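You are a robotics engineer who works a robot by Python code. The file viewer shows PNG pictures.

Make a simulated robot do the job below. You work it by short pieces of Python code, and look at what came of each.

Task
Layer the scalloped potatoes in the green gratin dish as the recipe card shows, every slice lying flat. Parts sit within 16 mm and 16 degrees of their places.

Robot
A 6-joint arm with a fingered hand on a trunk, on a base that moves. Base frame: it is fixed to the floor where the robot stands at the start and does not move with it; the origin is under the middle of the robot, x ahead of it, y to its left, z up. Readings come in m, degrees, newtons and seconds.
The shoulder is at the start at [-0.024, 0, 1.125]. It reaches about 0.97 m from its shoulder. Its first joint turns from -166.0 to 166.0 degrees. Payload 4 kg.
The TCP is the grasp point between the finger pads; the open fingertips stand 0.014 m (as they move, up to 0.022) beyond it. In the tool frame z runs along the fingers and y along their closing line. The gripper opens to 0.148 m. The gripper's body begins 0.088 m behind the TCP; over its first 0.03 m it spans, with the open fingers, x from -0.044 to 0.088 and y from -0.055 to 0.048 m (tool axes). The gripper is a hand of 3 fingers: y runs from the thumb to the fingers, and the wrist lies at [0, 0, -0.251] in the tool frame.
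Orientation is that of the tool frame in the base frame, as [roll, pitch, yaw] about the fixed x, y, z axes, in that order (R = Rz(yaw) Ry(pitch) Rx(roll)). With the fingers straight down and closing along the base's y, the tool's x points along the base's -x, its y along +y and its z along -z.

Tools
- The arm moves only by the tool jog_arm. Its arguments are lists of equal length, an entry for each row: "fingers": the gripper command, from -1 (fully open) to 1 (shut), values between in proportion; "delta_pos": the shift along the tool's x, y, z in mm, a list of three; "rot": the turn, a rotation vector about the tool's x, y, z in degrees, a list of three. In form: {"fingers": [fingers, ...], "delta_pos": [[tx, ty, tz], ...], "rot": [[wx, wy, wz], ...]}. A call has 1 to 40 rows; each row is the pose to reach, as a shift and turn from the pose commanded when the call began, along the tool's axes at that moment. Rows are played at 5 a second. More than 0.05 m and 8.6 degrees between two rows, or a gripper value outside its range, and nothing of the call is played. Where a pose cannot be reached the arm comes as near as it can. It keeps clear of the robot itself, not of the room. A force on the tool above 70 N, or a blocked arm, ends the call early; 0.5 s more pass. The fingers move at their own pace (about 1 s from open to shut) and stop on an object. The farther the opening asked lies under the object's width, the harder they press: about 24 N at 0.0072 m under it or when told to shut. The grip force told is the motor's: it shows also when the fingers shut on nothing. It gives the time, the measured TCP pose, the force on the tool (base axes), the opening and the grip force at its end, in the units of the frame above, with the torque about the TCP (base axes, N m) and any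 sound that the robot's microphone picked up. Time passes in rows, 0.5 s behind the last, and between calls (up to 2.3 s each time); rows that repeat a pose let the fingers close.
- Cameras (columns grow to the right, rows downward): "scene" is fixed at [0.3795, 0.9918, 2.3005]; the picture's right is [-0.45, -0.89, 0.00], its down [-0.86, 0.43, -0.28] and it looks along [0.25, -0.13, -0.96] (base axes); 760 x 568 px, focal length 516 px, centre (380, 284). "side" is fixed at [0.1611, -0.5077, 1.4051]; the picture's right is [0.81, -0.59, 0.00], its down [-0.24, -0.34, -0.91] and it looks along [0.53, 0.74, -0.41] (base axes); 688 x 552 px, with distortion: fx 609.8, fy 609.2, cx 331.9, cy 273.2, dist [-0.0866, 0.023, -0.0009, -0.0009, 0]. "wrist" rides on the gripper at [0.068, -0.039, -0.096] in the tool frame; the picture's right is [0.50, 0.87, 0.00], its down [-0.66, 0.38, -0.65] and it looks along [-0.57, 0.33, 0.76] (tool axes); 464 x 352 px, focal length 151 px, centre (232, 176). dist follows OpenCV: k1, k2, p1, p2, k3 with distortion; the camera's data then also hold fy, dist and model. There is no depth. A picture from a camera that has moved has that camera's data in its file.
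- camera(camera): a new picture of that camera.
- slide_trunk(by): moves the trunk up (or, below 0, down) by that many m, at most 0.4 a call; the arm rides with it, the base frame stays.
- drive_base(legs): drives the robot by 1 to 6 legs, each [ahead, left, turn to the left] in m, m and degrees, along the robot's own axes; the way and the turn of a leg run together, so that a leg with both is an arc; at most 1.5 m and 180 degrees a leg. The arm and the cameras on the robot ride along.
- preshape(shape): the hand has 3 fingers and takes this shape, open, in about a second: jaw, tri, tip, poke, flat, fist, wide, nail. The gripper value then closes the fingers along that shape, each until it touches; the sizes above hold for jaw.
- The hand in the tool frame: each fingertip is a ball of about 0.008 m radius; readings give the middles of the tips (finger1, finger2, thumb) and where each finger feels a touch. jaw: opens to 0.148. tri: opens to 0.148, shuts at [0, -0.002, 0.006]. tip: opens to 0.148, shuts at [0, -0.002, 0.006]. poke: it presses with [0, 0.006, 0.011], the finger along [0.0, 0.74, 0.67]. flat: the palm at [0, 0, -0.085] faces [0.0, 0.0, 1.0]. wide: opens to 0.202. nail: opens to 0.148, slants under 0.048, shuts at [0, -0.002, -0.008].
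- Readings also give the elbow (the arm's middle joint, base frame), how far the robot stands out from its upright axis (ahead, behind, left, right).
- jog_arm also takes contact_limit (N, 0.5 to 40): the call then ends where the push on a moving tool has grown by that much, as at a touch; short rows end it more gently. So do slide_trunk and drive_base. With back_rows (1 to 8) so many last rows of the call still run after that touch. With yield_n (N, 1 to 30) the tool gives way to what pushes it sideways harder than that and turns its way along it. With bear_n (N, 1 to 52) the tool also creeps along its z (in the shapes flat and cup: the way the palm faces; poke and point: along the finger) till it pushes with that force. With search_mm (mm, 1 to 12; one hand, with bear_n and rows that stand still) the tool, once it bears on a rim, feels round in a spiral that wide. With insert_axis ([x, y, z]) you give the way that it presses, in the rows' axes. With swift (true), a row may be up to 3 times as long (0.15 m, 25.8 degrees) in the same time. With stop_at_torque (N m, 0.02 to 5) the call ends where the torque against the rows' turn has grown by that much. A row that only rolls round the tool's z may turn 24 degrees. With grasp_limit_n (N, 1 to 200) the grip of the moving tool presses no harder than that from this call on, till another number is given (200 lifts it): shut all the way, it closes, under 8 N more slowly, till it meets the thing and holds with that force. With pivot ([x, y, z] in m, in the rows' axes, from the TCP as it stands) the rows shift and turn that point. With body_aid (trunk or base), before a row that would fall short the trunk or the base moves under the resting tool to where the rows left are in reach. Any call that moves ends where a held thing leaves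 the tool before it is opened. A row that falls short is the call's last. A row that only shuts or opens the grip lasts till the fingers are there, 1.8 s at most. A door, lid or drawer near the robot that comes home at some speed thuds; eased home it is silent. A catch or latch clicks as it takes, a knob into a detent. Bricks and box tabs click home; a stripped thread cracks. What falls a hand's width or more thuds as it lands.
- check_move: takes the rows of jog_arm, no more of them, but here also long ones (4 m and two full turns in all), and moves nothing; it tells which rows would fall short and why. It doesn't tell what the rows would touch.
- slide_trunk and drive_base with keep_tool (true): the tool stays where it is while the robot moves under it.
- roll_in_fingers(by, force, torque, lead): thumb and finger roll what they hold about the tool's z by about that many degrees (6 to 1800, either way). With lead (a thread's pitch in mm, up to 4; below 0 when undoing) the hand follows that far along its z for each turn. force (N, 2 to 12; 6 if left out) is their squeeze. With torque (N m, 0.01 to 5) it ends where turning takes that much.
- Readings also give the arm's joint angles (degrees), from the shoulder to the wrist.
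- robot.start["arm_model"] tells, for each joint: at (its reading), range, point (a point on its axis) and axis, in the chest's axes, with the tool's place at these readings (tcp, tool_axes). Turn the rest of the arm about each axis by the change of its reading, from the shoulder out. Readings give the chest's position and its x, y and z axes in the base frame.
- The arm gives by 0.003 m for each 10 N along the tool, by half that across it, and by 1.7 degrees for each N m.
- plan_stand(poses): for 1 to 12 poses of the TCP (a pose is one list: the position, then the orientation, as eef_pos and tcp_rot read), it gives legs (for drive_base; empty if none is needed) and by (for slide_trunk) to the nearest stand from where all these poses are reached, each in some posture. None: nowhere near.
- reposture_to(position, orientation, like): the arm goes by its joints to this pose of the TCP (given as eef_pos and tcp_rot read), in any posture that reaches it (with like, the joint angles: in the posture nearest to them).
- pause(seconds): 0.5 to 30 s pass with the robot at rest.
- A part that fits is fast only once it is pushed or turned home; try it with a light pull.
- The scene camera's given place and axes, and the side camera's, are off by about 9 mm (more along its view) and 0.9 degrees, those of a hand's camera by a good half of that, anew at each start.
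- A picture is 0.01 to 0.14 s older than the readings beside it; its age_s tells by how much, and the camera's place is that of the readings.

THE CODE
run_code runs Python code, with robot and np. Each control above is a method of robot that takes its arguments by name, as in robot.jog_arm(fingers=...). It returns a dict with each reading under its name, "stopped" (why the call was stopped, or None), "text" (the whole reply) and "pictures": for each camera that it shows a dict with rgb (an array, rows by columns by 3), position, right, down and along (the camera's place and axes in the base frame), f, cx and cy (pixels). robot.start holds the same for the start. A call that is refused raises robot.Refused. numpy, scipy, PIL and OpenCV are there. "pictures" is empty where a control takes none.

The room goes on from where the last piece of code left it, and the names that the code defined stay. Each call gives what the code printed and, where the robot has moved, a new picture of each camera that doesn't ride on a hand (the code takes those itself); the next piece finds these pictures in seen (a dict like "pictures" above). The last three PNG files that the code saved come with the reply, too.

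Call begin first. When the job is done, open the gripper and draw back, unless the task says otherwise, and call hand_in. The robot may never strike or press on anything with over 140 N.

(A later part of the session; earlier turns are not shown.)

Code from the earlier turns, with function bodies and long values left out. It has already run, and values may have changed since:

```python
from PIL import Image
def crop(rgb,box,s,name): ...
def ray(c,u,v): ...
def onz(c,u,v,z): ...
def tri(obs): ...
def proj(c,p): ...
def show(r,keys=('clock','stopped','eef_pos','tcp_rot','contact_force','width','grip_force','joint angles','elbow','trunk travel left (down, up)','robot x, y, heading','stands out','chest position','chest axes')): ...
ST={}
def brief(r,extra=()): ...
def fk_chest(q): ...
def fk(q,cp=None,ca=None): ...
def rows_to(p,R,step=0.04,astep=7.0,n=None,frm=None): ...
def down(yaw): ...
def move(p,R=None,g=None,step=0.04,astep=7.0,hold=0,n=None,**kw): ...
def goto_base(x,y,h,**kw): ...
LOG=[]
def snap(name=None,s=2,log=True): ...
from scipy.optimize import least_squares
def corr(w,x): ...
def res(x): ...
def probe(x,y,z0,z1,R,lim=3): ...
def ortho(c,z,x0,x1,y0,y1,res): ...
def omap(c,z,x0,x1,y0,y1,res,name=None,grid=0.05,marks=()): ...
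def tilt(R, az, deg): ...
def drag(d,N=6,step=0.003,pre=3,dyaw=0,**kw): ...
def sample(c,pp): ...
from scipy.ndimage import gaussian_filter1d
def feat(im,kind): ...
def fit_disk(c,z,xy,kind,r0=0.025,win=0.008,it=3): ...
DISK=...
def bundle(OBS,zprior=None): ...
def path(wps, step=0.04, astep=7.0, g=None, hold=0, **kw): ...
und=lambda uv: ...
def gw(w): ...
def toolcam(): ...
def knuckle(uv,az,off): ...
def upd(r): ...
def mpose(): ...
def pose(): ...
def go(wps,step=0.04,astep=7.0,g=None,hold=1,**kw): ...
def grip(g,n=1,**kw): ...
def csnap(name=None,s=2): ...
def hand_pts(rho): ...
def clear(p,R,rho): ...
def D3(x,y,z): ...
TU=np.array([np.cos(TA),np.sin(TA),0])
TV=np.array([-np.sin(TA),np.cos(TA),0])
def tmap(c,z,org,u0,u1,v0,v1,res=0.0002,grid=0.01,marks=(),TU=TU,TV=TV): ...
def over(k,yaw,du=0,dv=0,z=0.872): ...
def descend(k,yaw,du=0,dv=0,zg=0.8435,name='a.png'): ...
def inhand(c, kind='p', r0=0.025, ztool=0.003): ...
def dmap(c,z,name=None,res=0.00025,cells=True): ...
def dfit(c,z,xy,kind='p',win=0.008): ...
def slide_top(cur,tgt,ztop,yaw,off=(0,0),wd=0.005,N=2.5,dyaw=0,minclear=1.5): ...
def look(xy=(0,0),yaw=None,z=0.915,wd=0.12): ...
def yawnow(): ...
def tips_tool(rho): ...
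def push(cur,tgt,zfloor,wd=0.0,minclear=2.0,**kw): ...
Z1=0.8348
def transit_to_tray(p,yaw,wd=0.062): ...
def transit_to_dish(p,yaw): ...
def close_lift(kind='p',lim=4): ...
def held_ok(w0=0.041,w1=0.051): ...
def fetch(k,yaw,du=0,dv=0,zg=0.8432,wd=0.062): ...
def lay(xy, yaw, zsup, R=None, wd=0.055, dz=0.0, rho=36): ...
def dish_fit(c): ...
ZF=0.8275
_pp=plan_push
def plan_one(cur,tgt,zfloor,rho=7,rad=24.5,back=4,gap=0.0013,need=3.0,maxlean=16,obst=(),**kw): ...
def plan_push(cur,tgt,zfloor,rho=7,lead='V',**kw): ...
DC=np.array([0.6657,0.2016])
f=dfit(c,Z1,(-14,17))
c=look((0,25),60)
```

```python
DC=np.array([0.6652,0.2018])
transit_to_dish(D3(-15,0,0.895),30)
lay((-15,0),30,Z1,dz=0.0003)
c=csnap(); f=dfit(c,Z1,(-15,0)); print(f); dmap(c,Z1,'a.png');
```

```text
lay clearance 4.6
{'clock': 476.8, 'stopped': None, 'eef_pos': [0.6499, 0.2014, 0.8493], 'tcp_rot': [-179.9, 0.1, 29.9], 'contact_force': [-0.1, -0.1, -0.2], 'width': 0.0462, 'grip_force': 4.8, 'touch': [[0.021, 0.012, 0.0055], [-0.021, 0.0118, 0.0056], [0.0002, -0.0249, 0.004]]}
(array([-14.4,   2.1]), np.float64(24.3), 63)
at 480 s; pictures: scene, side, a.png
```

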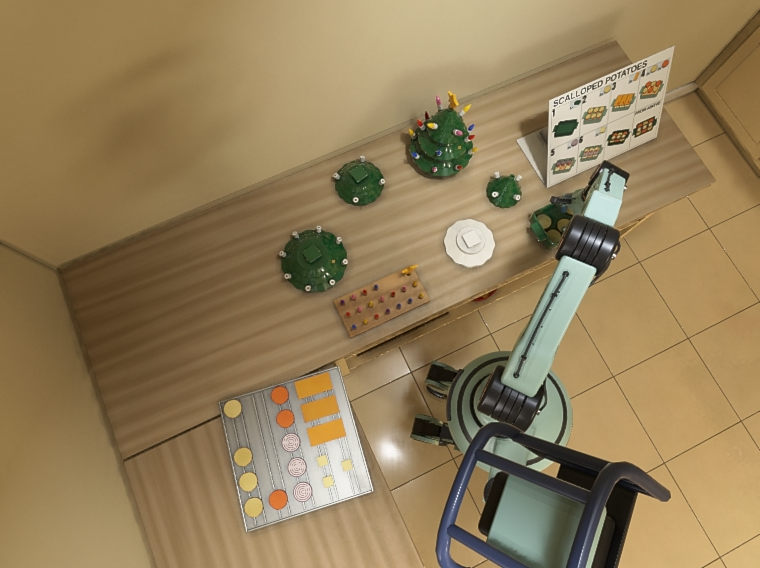

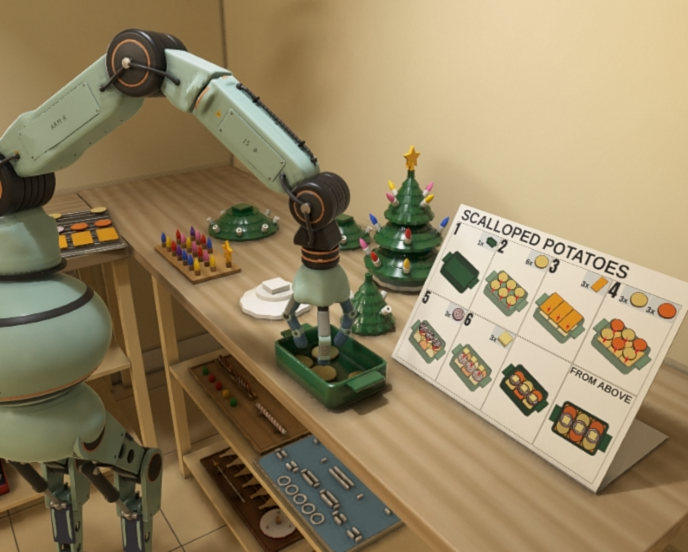

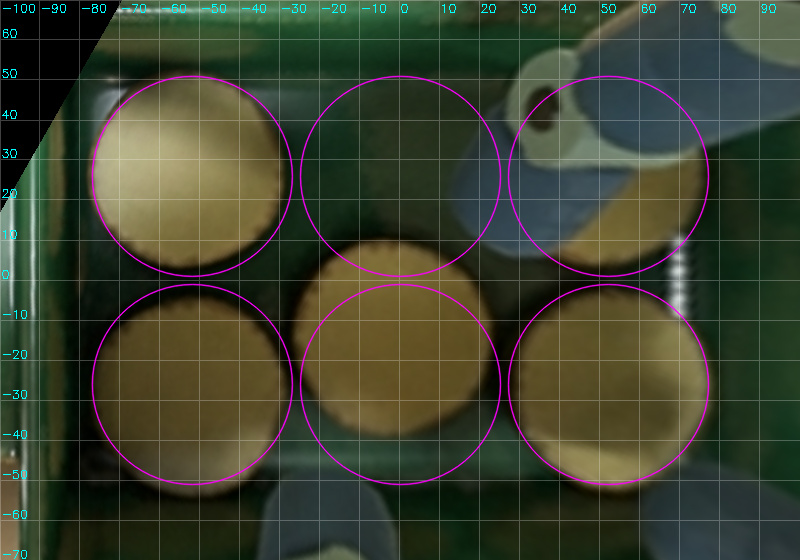

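```python
push((-14.6,1.5),(-29,0),ZF,lead='one',obst=[(27,53),(27,-52)])
c=look((0,0),60); print([dfit(c,Z1,(a*27,b*53)) for a in (1,-1) for b in (1,-1)],dfit(c,Z1,(-28,0)),dish_fit(c)); dmap(c,Z1,'c.png');
for x in (22,23,24,25,26):
    row=[]
    for lean in (4,6,8,10):
        R=tilt(down(90),0,lean);T=R.apply(tips_tool(31.5)); zs=Z1+0.008-T[:,2].min()
        row.append((round(clear(D3(x,0,zs+0.0005)-T.mean(0)*[1,1,0],R,35.5),1),round((zs+T[:,2].mean()-0.004-ZF)*1000)))
    print(x,row)
fetch('A3',169.7,0,0)
```

```text
push: clear 3.5 lean 4 toward 0 yaw 90 [27.8701  5.2402] [9.4917 3.3258]
{'clock': 487.8, 'stopped': None, 'eef_pos': [0.6742, 0.2051, 0.8428], 'tcp_rot': [175.9, 0.0, 90.2], 'contact_force': [0.7, 0.8, 0.1], 'width': 0.0, 'grip_force': 3.7}
[(array([28.4, 52.9]), np.float64(24.3), 66), (array([ 29.2, -51.9]), np.float64(24.4), 66), (array([-27.9,  51.8]), np.float64(24.2), 66), (array([-26.1, -53.8]), np.float64(24.5), 69)] (array([-27.8,  -0.2]), np.float64(24.4), 67) [([1.0, 0.0], np.float64(1.9), np.float64(0.0), 40), ([-1.0, 0.0], np.float64(-0.0), np.float64(0.0), 40), ([0.0, 1.0], np.float64(1.6), np.float64(-0.8), 12), ([0.0, -1.0], np.float64(2.0), np.float64(1.6), 12)]
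22 [(-0.0, 13), (1.0, 15), (1.7, 16), (2.4, 17)]
23 [(-1.0, 13), (-0.0, 15), (0.7, 16), (1.4, 17)]
24 [(-2.0, 13), (-1.0, 15), (-0.3, 16), (0.4, 17)]
25 [(-3.0, 13), (-2.0, 15), (-1.3, 16), (-0.6, 17)]
26 [(-4.0, 13), (-3.0, 15), (-2.3, 16), (-1.6, 17)]
fit (array([0.4703, 1.3439]), np.float64(0.024299821979049965), 72) prior [0.4709 1.3437]
{'clock': 502.8, 'stopped': None, 'eef_pos': [0.4703, 1.344, 0.8419], 'tcp_rot': [-179.8, 0.1, 169.5], 'contact_force': [0.3, -0.3, 0.3], 'width': 0.0608, 'grip_force': 0.0}
est [0.4705 1.3439 0.8427]
{'clock': 505.4, 'stopped': None, 'eef_pos': [0.4704, 1.3442, 0.8422], 'tcp_rot': [-179.8, 0.1, 169.5], 'contact_force': [-0.4, 0.7, 0.2], 'width': 0.0446, 'grip_force': 3.7, 'touch': [[0.0216, 0.0119, 0.0054], [-0.0229, 0.0126, 0.0066], [-0.0005, -0.024, 0.0054]]}
{'clock': 507.2, 'stopped': None, 'eef_pos': [0.4683, 1.3445, 0.8672], 'tcp_rot': [-179.8, 0.1, 169.5], 'contact_force': [-0.6, 0.2, -0.3], 'width': 0.0445, 'grip_force': 4.3, 'touch': [[0.0215, 0.0114, 0.006], [-0.0225, 0.0119, 0.0064], [-0.0002, -0.0235, 0.0062]]}
in hand (array([-0.0003,  0.0008]), np.float64(0.024154672201774897), 58)
at 507 s; pictures: scene, side, c.png, b.png
```

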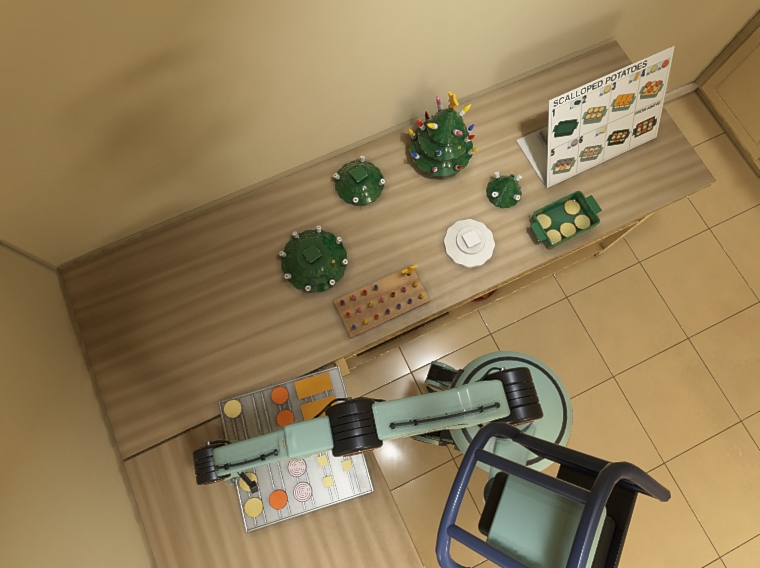

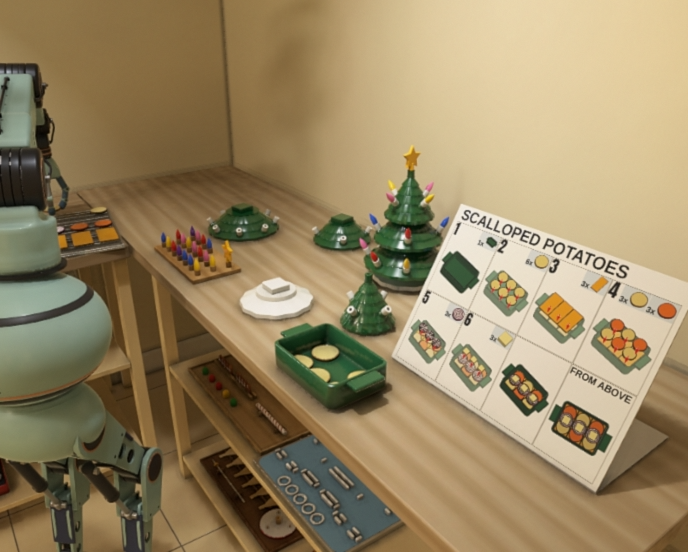

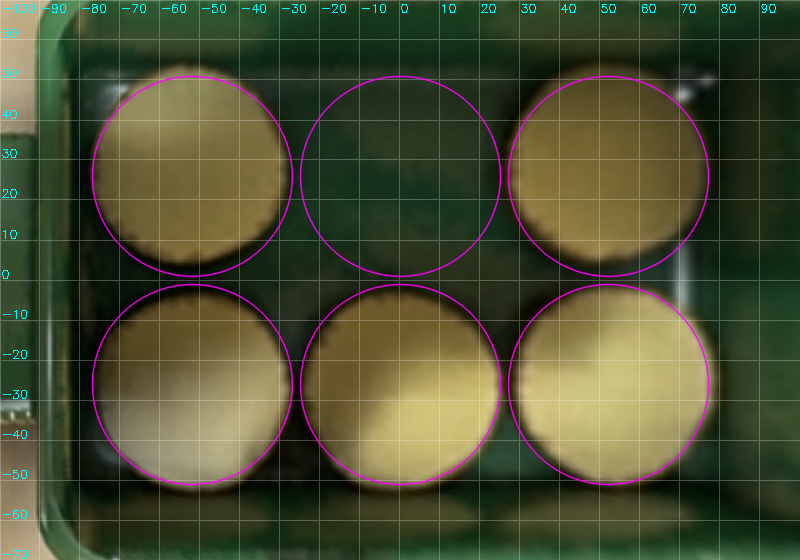

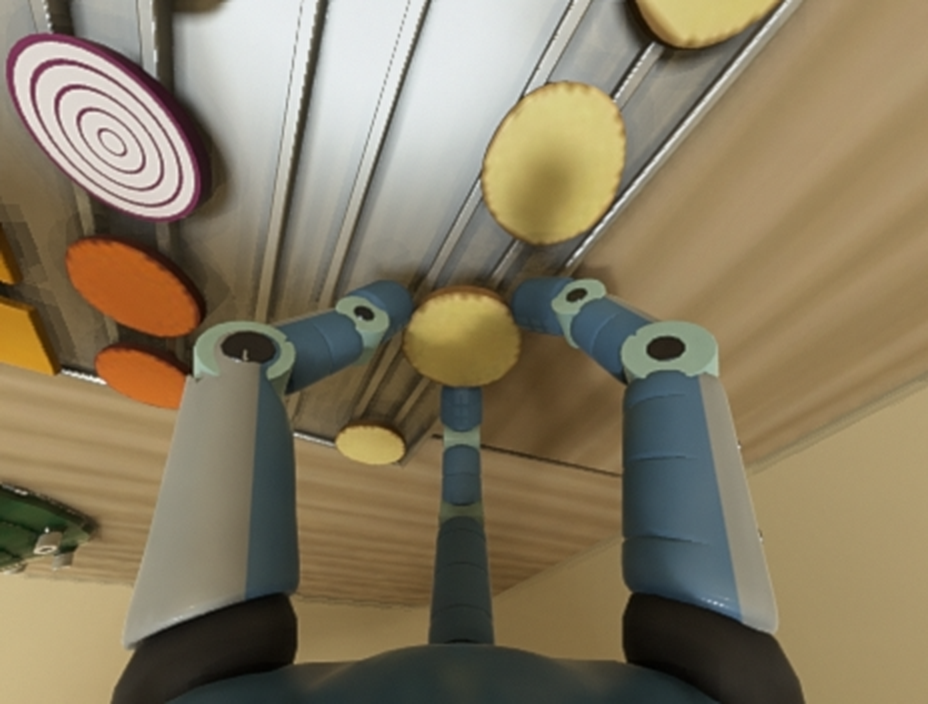

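```python
DC=np.array([0.6659,0.2018])
transit_to_dish(D3(22,0,0.895),90)
lay((23,0.3),90,Z1,R=tilt(down(90),0,11),wd=0.053,dz=0.001,rho=34.5)
c=look((0,0),60); print([dfit(c,Z1,(a*27,b*53)) for a in (1,-1) for b in (1,0,-1)],dish_fit(c)); dmap(c,Z1,'a.png');
Image.fromarray(c['rgb']).resize((928,704),Image.LANCZOS).save('b.png')
```

```text
lay clearance 2.1
{'clock': 521.0, 'stopped': None, 'eef_pos': [0.6897, 0.1999, 0.8569], 'tcp_rot': [169.0, 0.0, 90.1], 'contact_force': [-0.5, 0.4, -0.1], 'width': 0.0444, 'grip_force': 4.0, 'touch': [[0.0209, 0.0116, 0.0062], [-0.0233, 0.0118, 0.0062], [-0.0012, -0.0244, 0.0059]]}
[(array([26.2, 51.6]), np.float64(24.3), 67), (array([24.3, -1.1]), np.float64(24.4), 72), (array([ 26.9, -53.1]), np.float64(24.4), 67), (array([-30.1,  50.4]), np.float64(24.2), 65), (array([-30.1,  -1.4]), np.float64(24.3), 67), (array([-28.3, -55. ]), np.float64(24.5), 66)] [([1.0, 0.0], np.float64(-0.4), np.float64(0.1), 40), ([-1.0, 0.0], np.float64(2.2), np.float64(0.1), 40), ([0.0, 1.0], np.float64(0.2), np.float64(-0.0), 12), ([0.0, -1.0], np.float64(2.4), np.float64(1.3), 12)]
at 527 s; pictures: scene, side, a.png, b.png
```

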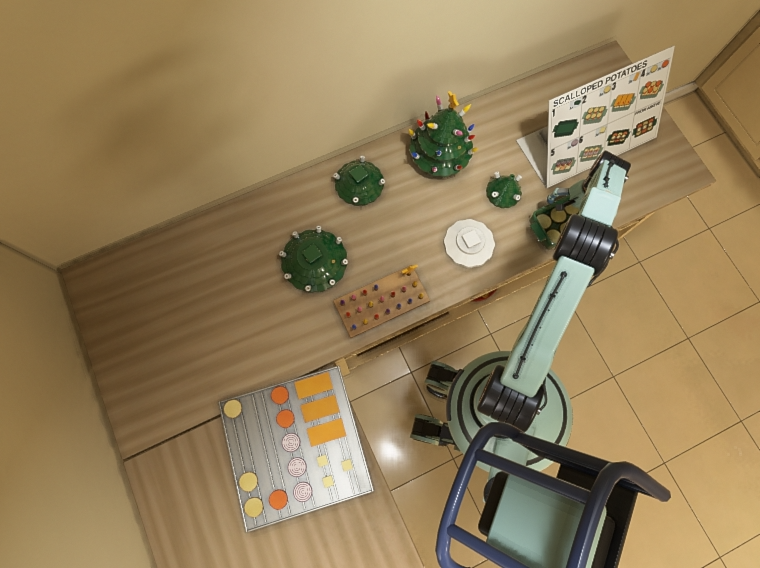

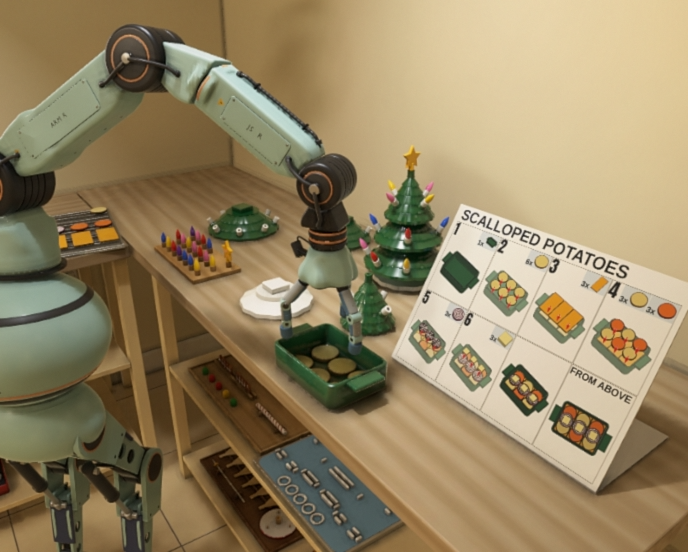

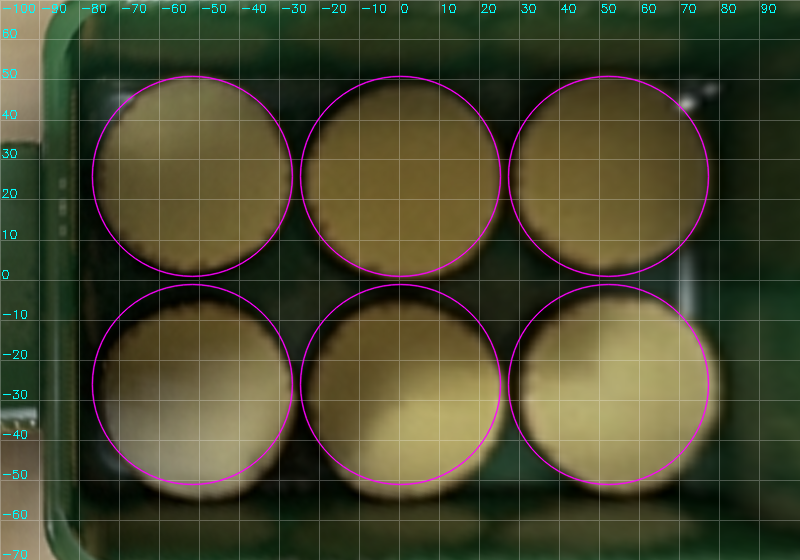

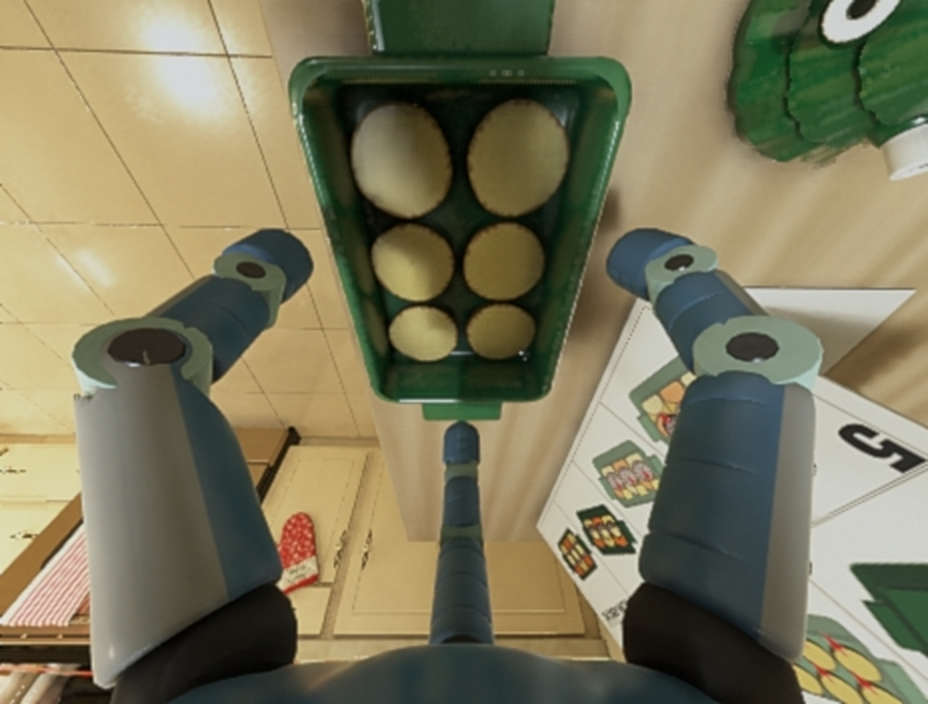

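```python
O=np.array(DISK['O2'][:2])
def T3(u,v,z): return np.r_[O,z]+TU*u/1000+TV*v/1000
k0=len(LOG)
transit_to_tray(T3(70,-100,0.885),139.7,0.13); c1=csnap('b.png',3)
go((T3(110,-100,0.885),down(49.7+180)),hold=3); c2=csnap()
go((T3(90,-90,0.885),down(-40.3+360)),hold=3); c3=csnap('c.png',3); brief(ST,('joint angles',))
for z in (0.837,):
    ims=[tmap(c,z,O,-0.06,0.24,-0.18,-0.03,0.00033,grid=0.01) for c in (c1,c2,c3)]
Image.fromarray(np.vstack(ims)).save('a.png')
```

```text
{'clock': 541.0, 'stopped': None, 'eef_pos': [0.4548, 1.1206, 0.8845], 'tcp_rot': [179.9, -0.2, -40.5], 'contact_force': [-0.1, -0.8, 0.8], 'width': 0.1299, 'grip_force': 0.1, 'joint angles': [-24.5, 27.4, 0.0, 114.1, -6.4, 31.8, -153.9]}
at 541 s; pictures: scene, side, b.png, c.png, a.png
```

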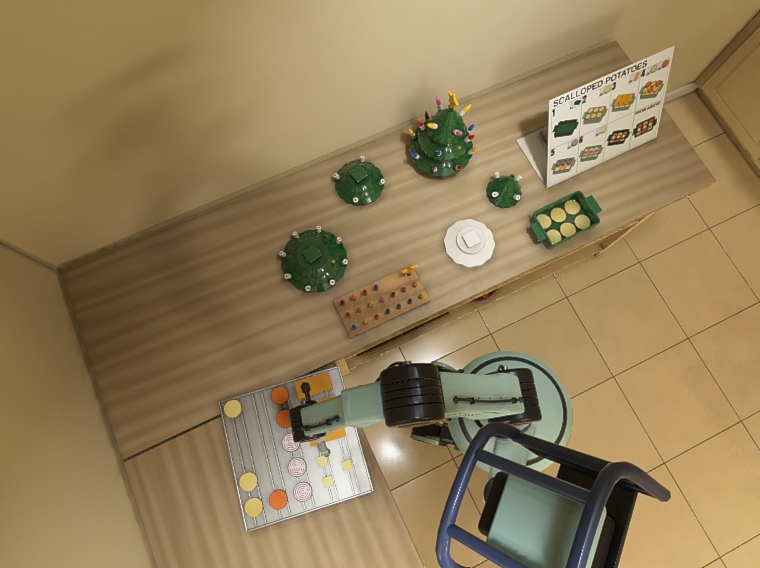

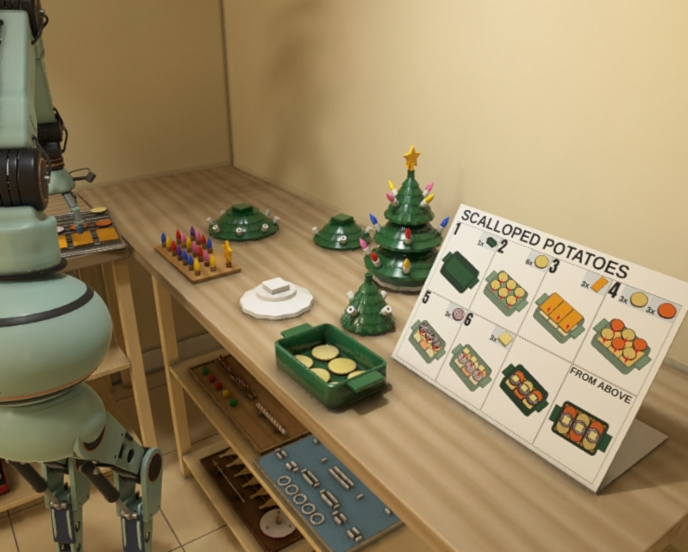

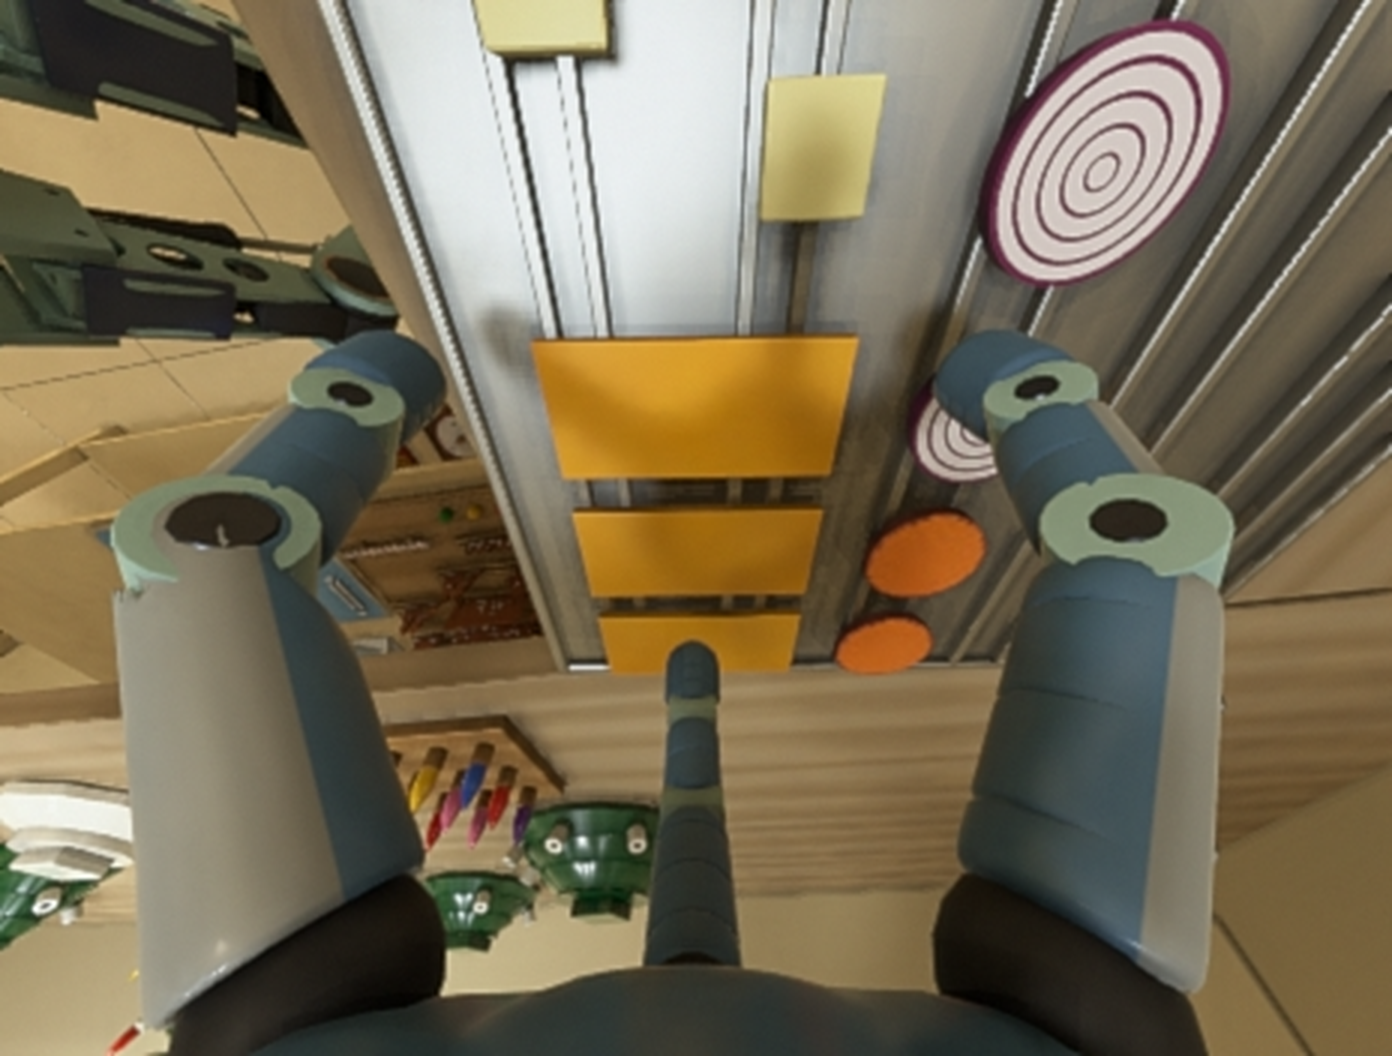

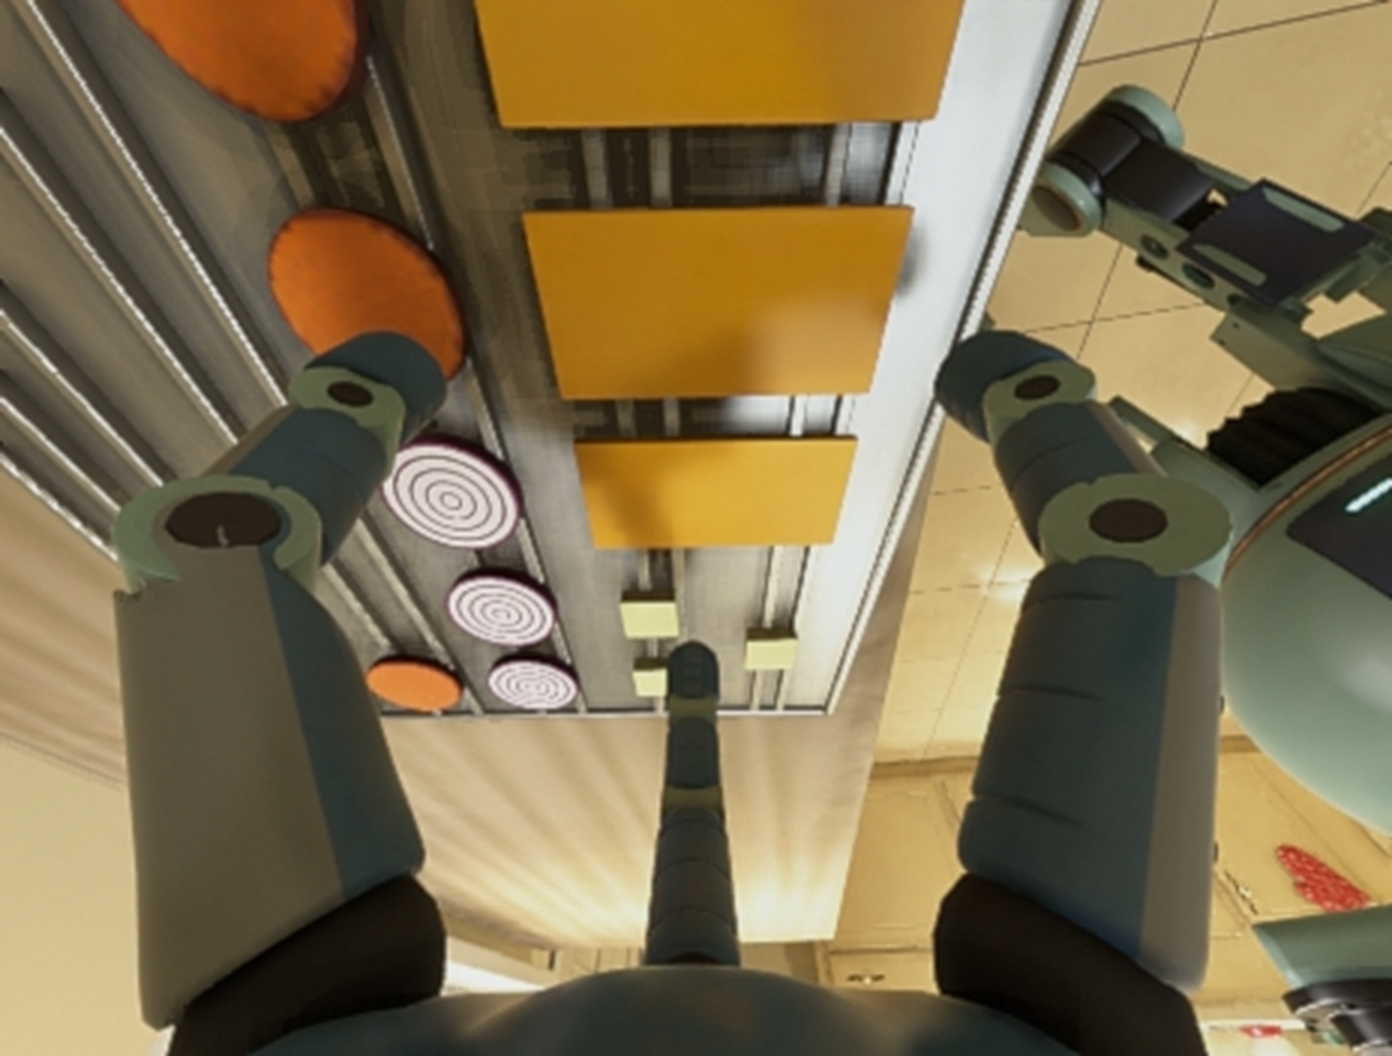

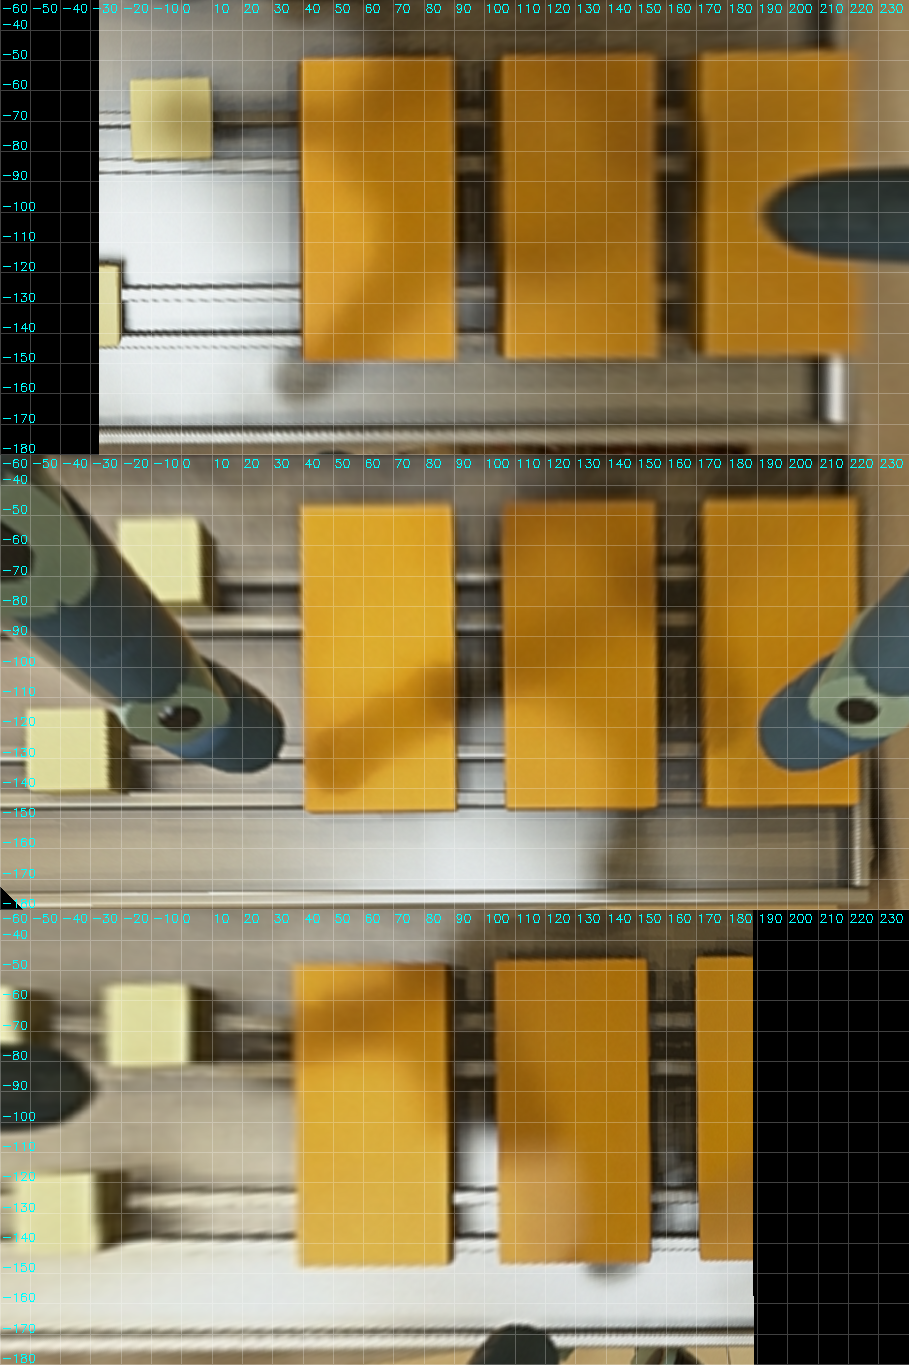

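```python
def fit_rect(c,z,xy,ang,size,kind='c',win=0.005,it=3):
    # ang: azimuth (deg) of the first size axis
    x=np.array([xy[0],xy[1],np.radians(ang),size[0],size[1]],float)
    for k in range(it):
        E=[];SD=[]
        for side in range(4):
            a=x[2]+side*np.pi/2; n=np.array([np.cos(a),np.sin(a)]); t=np.array([-n[1],n[0]])
            h=x[3+side%2]/2; e=x[4-side%2]/2-0.003
            ts=np.linspace(-e,e,24); ds=np.arange(h-win,h+win,0.0002)
            pp=x[:2]+ts[:,None,None]*t+ds[None,:,None]*n; p3=np.concatenate([pp,np.full(pp.shape[:2]+(1,),z)],-1)
            im,ok=sample(c,p3)
            f=(im[...,0]-0.6*im[...,2]) if kind=='c' else ((im[...,0]+im[...,1])/2-0.8*im[...,2])
            g=-gaussian_filter1d(f,3,axis=1,order=1); j=g.argmax(1)
            good=ok.all(1)&(g.max(1)>0.8)&(j>0)&(j<len(ds)-1)&(im[:,0,0]>im[:,0,2]*1.15)
            for i in np.where(good)[0]: E.append(pp[i,j[i]]);SD.append(side)
        if len(E)<20: return None
        E=np.array(E);SD=np.array(SD)
        def rs(x):
            a=x[2]+SD*np.pi/2
            return np.r_[(E[:,0]-x[0])*np.cos(a)+(E[:,1]-x[1])*np.sin(a)-x[3+SD%2]/2,(x[3:]-size)*1.0]
        s=least_squares(rs,x,loss='cauchy',f_scale=0.0004,x_scale=[.001,.001,.02,.001,.001]); x=s.x; win=max(0.002,win*0.6)
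    return x[:2],float(np.degrees(x[2])),np.round(x[3:]*1000,1),[int(((np.abs(s.fun[:-2])<0.0007)&(SD==k)).sum()) for k in range(4)]
def uv_of(xy): d=np.r_[xy[:2]-O,0]; return np.round([d@TU*1000,d@TV*1000],1)
for z in (0.836,0.838):
  for u in (64.5,130.5,197):
    print(z,[(uv_of(f[0]),round(f[1],1),f[2]) for f in [fit_rect(c,z,T3(u,-98,0),-10.3,(0.05,0.1)) for c in (c1,c2,c3)] if f])
go([(T3(70,-110,0.89),down(245)),(T3(62.5,-119,0.868),down(169.7))],g=gw(0.065),hold=4); brief(ST,('fingertips',))
c=csnap('b.png',3)
for u in (64.5,130.5): f=fit_rect(c,0.837,T3(u,-98,0),-10.3,(0.05,0.1)); print(uv_of(f[0]),f[1:])
for lean in (18,20,22,24):
    R=tilt(down(-90),0,lean); 
    low=R.apply([0,0.070,0.008]); 
    print(lean,[round(clear(D3(-52,y,Z1+0.002)-low,R,41),1) for y in (0,24,28,32)],(D3(-52,0,Z1+0.002)-low))
```

```text
0.836 [(array([ 65.4, -98.9]), -9.7, array([ 50.5, 100.7])), (array([ 64.6, -96.3]), -9.5, array([ 50.5, 101.5])), (array([ 61.9, -97.4]), -9.6, array([50.4, 99.7]))]
0.836 [(array([132.2, -98.1]), -9.8, array([ 50.8, 100.9])), (array([131.5, -95.4]), -9.7, array([ 50.8, 101.8])), (array([128.8, -96.1]), -9.5, array([ 50.5, 100.2]))]
0.836 [(array([198. , -97.1]), -9.1, array([ 50.1, 100.8])), (array([198.3, -94.6]), -9.7, array([ 51. , 101.9])), (array([195.2, -95.1]), -9.5, array([ 50. , 100.2]))]
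0.838 [(array([ 64.4, -99. ]), -9.7, array([49.8, 99.3])), (array([ 65.3, -97.5]), -9.6, array([ 49.8, 100. ])), (array([ 63.4, -97.3]), -9.6, array([49.7, 98.2]))]
0.838 [(array([130.3, -98.1]), -9.8, array([50.2, 99.5])), (array([131.3, -96.5]), -9.7, array([ 50.1, 100.4])), (array([129.4, -96.1]), -9.5, array([49.8, 98.8]))]
0.838 [(array([195.1, -97.1]), -9.1, array([49.5, 99.5])), (array([197.1, -95.8]), -9.7, array([ 50.4, 100.4])), (array([195.1, -95. ]), -9.5, array([50. , 98.9]))]
{'clock': 546.3, 'stopped': None, 'eef_pos': [0.4212, 1.0993, 0.8689], 'tcp_rot': [180.0, -0.1, 169.9], 'contact_force': [-0.1, -0.3, 0.2], 'width': 0.0645, 'grip_force': 0.1, 'fingertips': [[0.0357, 0.0205, 0.0066], [-0.0355, 0.0198, 0.0062], [-0.0004, -0.0408, 0.0062]]}
[ 63.9 -99.2] (-9.791409147072246, array([50.2, 99.6]), [24, 24, 15, 24])
[129.7 -98.1] (-9.064880095984835, array([50.4, 99.7]), [16, 24, 24, 24])
18 [-3.5, -3.5, -3.5, -5.8] [0.678  0.2018 0.866 ]
20 [0.4, 0.4, -1.6, -5.4] [0.6769 0.2018 0.8683]
22 [4.2, 2.5, -1.4, -5.4] [0.6758 0.2018 0.8704]
24 [8.1, 2.7, -1.3, -5.1] [0.6746 0.2018 0.8726]
at 546 s; pictures: scene, side, b.png
```

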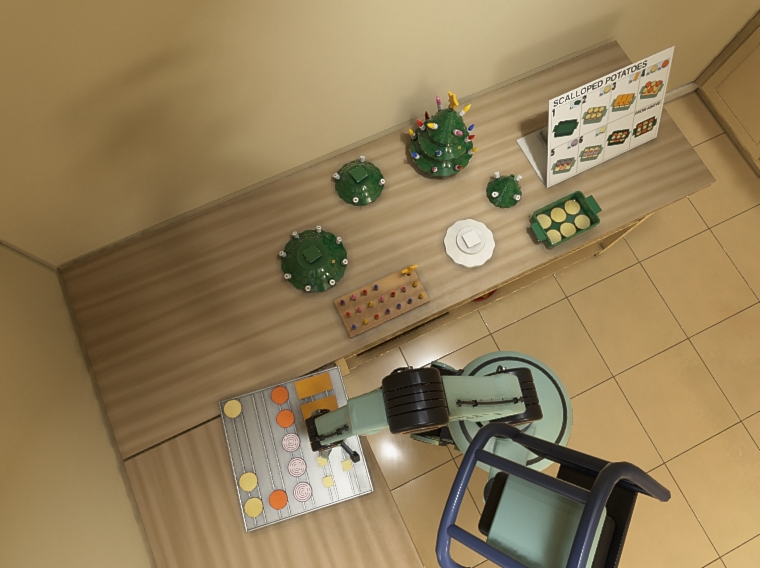

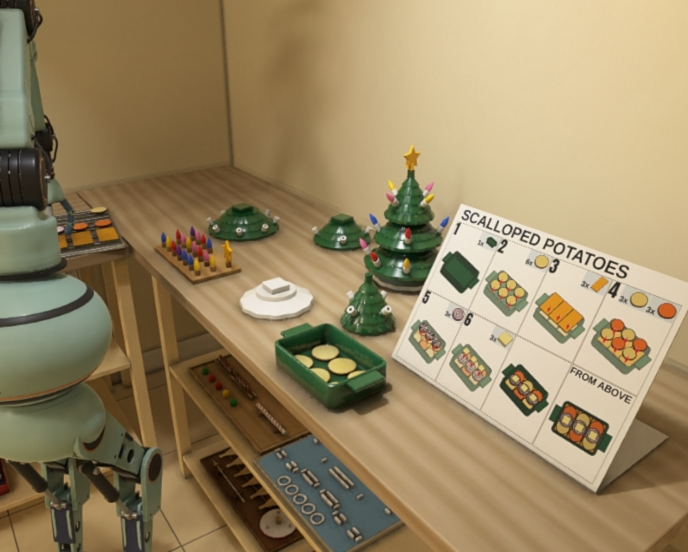

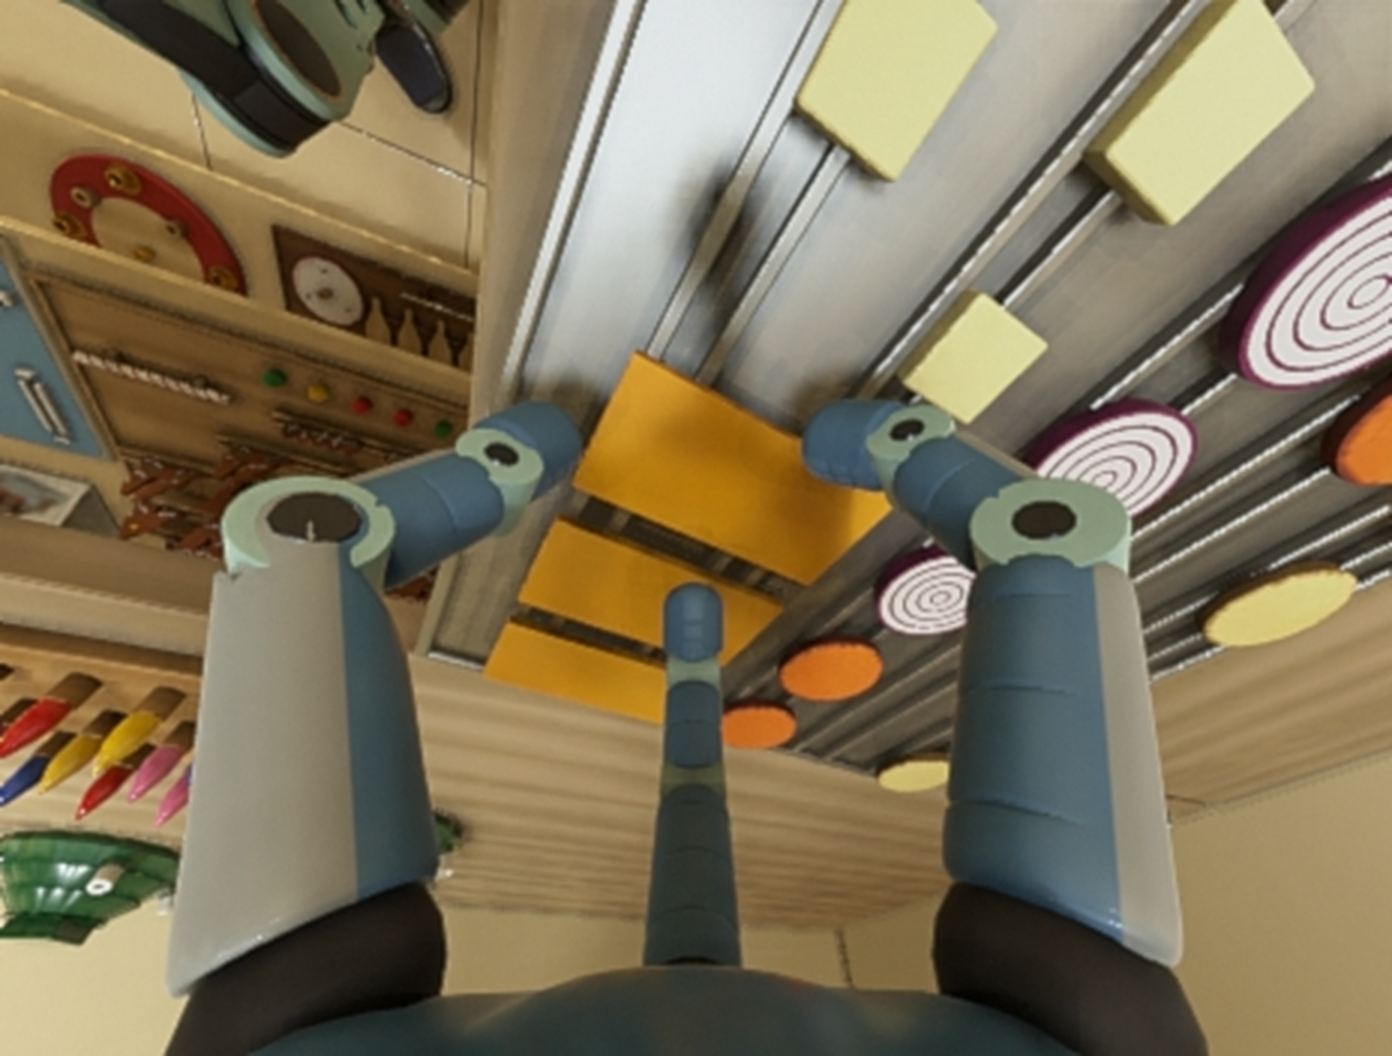

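```python
R=down(170.2)
go((T3(61.8,-119.3,0.855),R),step=0.006,hold=2); print(uv_of(pose()[0]))
r=go((T3(61.8,-119.3,0.838),R),step=0.002,contact_limit=3); brief(r,('touch',)); print(uv_of(pose()[0]))
c=csnap('b.png',3)
for u in (64.5,130.5): f=fit_rect(c,0.8375,T3(u,-98,0),-10.3,(0.05,0.1)); print(uv_of(f[0]),f[1:])
```

```text
[  61.7 -119.3]
STOPPED: stopped in row 9: the force on the tool changed by as much as was asked; the commanded pose now lies on the row's line, as far along as the tool got
Traceback (most recent call last):
  File "code49", line 4, in <module>
    r=go((T3(61.8,-119.3,0.838),R),step=0.002,contact_limit=3); brief(r,('touch',)); print(uv_of(pose()[0]))
                                                                ~~~~~^^^^^^^^^^^^^^
  File "code6", line 11, in brief
    show(r,('clock','stopped','eef_pos','tcp_rot','contact_force','width','grip_force')+tuple(extra))
    ~~~~^^^^^^^^^^^^^^^^^^^^^^^^^^^^^^^^^^^^^^^^^^^^^^^^^^^^^^^^^^^^^^^^^^^^^^^^^^^^^^^^^^^^^^^^^^^^^
  File "code5", line 3, in show
    print({k:(np.round(r[k],4).tolist() if isinstance(r.get(k),(list,np.ndarray)) else r.get(k)) for k in keys if k in r})
              ~~~~~~~~^^^^^^^^
ValueError: setting an array element with a sequence. The requested array has an inhomogeneous shape after 1 dimensions. The detected shape was (3,) + inhomogeneous part.
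at 550 s; pictures: scene, side
```

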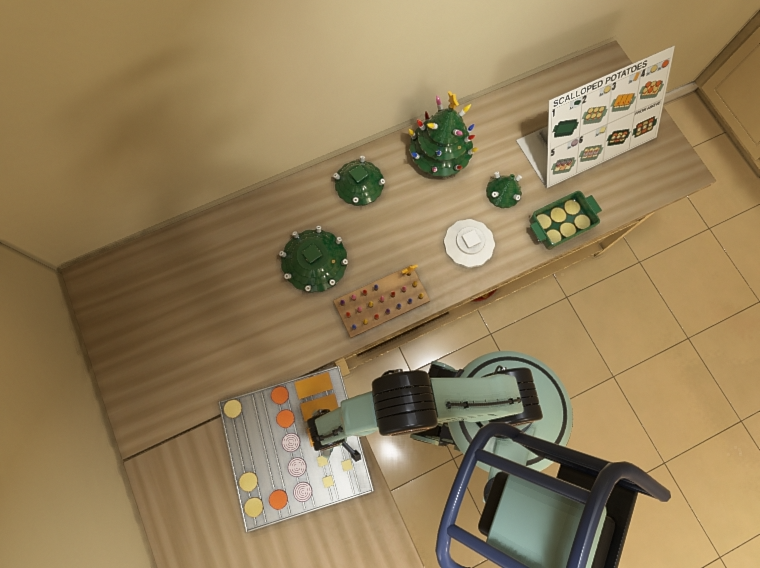

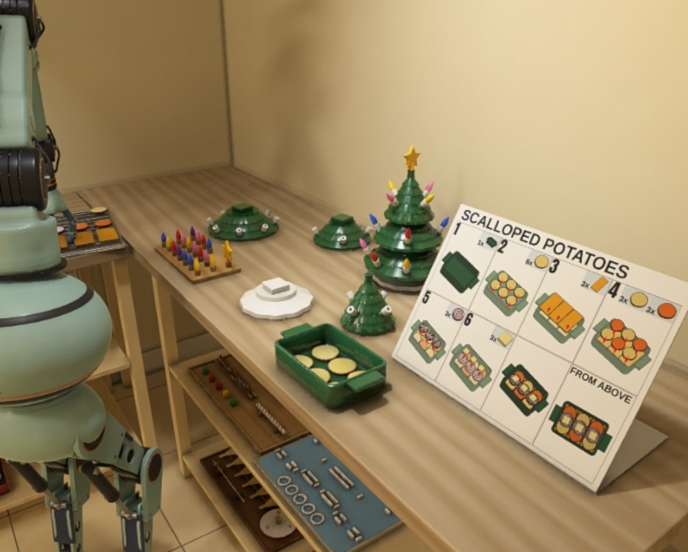

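```python
def show(r,keys=('clock','stopped','eef_pos','tcp_rot','contact_force','width','grip_force','joint angles','robot x, y, heading','stands out')):
    print({k:(r[k][:18] if isinstance(r[k],str) else (r[k].tolist() if isinstance(r[k],np.ndarray) else r[k])) for k in keys if k in r})
_upd=upd
def upd(r):
    if 'eef_pos' in r: ST.pop('touch',None)
    return _upd(r)
brief(ST,('touch','fingertips')); print(uv_of(pose()[0]))
c=csnap('b.png',3)
for u in (64.5,130.5): f=fit_rect(c,0.8375,T3(u,-98,0),-10.3,(0.05,0.1)); print(uv_of(f[0]),f[1:])
```

```text
{'clock': 549.7, 'stopped': 'stopped in row 9: ', 'eef_pos': [0.421, 1.0974, 0.8408], 'tcp_rot': [-180.0, 0.0, 170.6], 'contact_force': [0.8, 0.6, -0.4], 'width': 0.0646, 'grip_force': 0.0, 'touch': [None, [-0.041, 0.0211, 0.0102], None], 'fingertips': [[0.0357, 0.0205, 0.0066], [-0.0355, 0.0198, 0.0062], [0.0001, -0.04, 0.0065]]}
[  61.2 -119.6]
[ 63.2 -98.6] (-9.73793868387155, array([50.1, 99.2]), [24, 24, 12, 24])
[132.7 -97.6] (-9.455894895055726, array([50.1, 99.3]), [17, 23, 18, 24])
at 550 s; pictures: b.png
```

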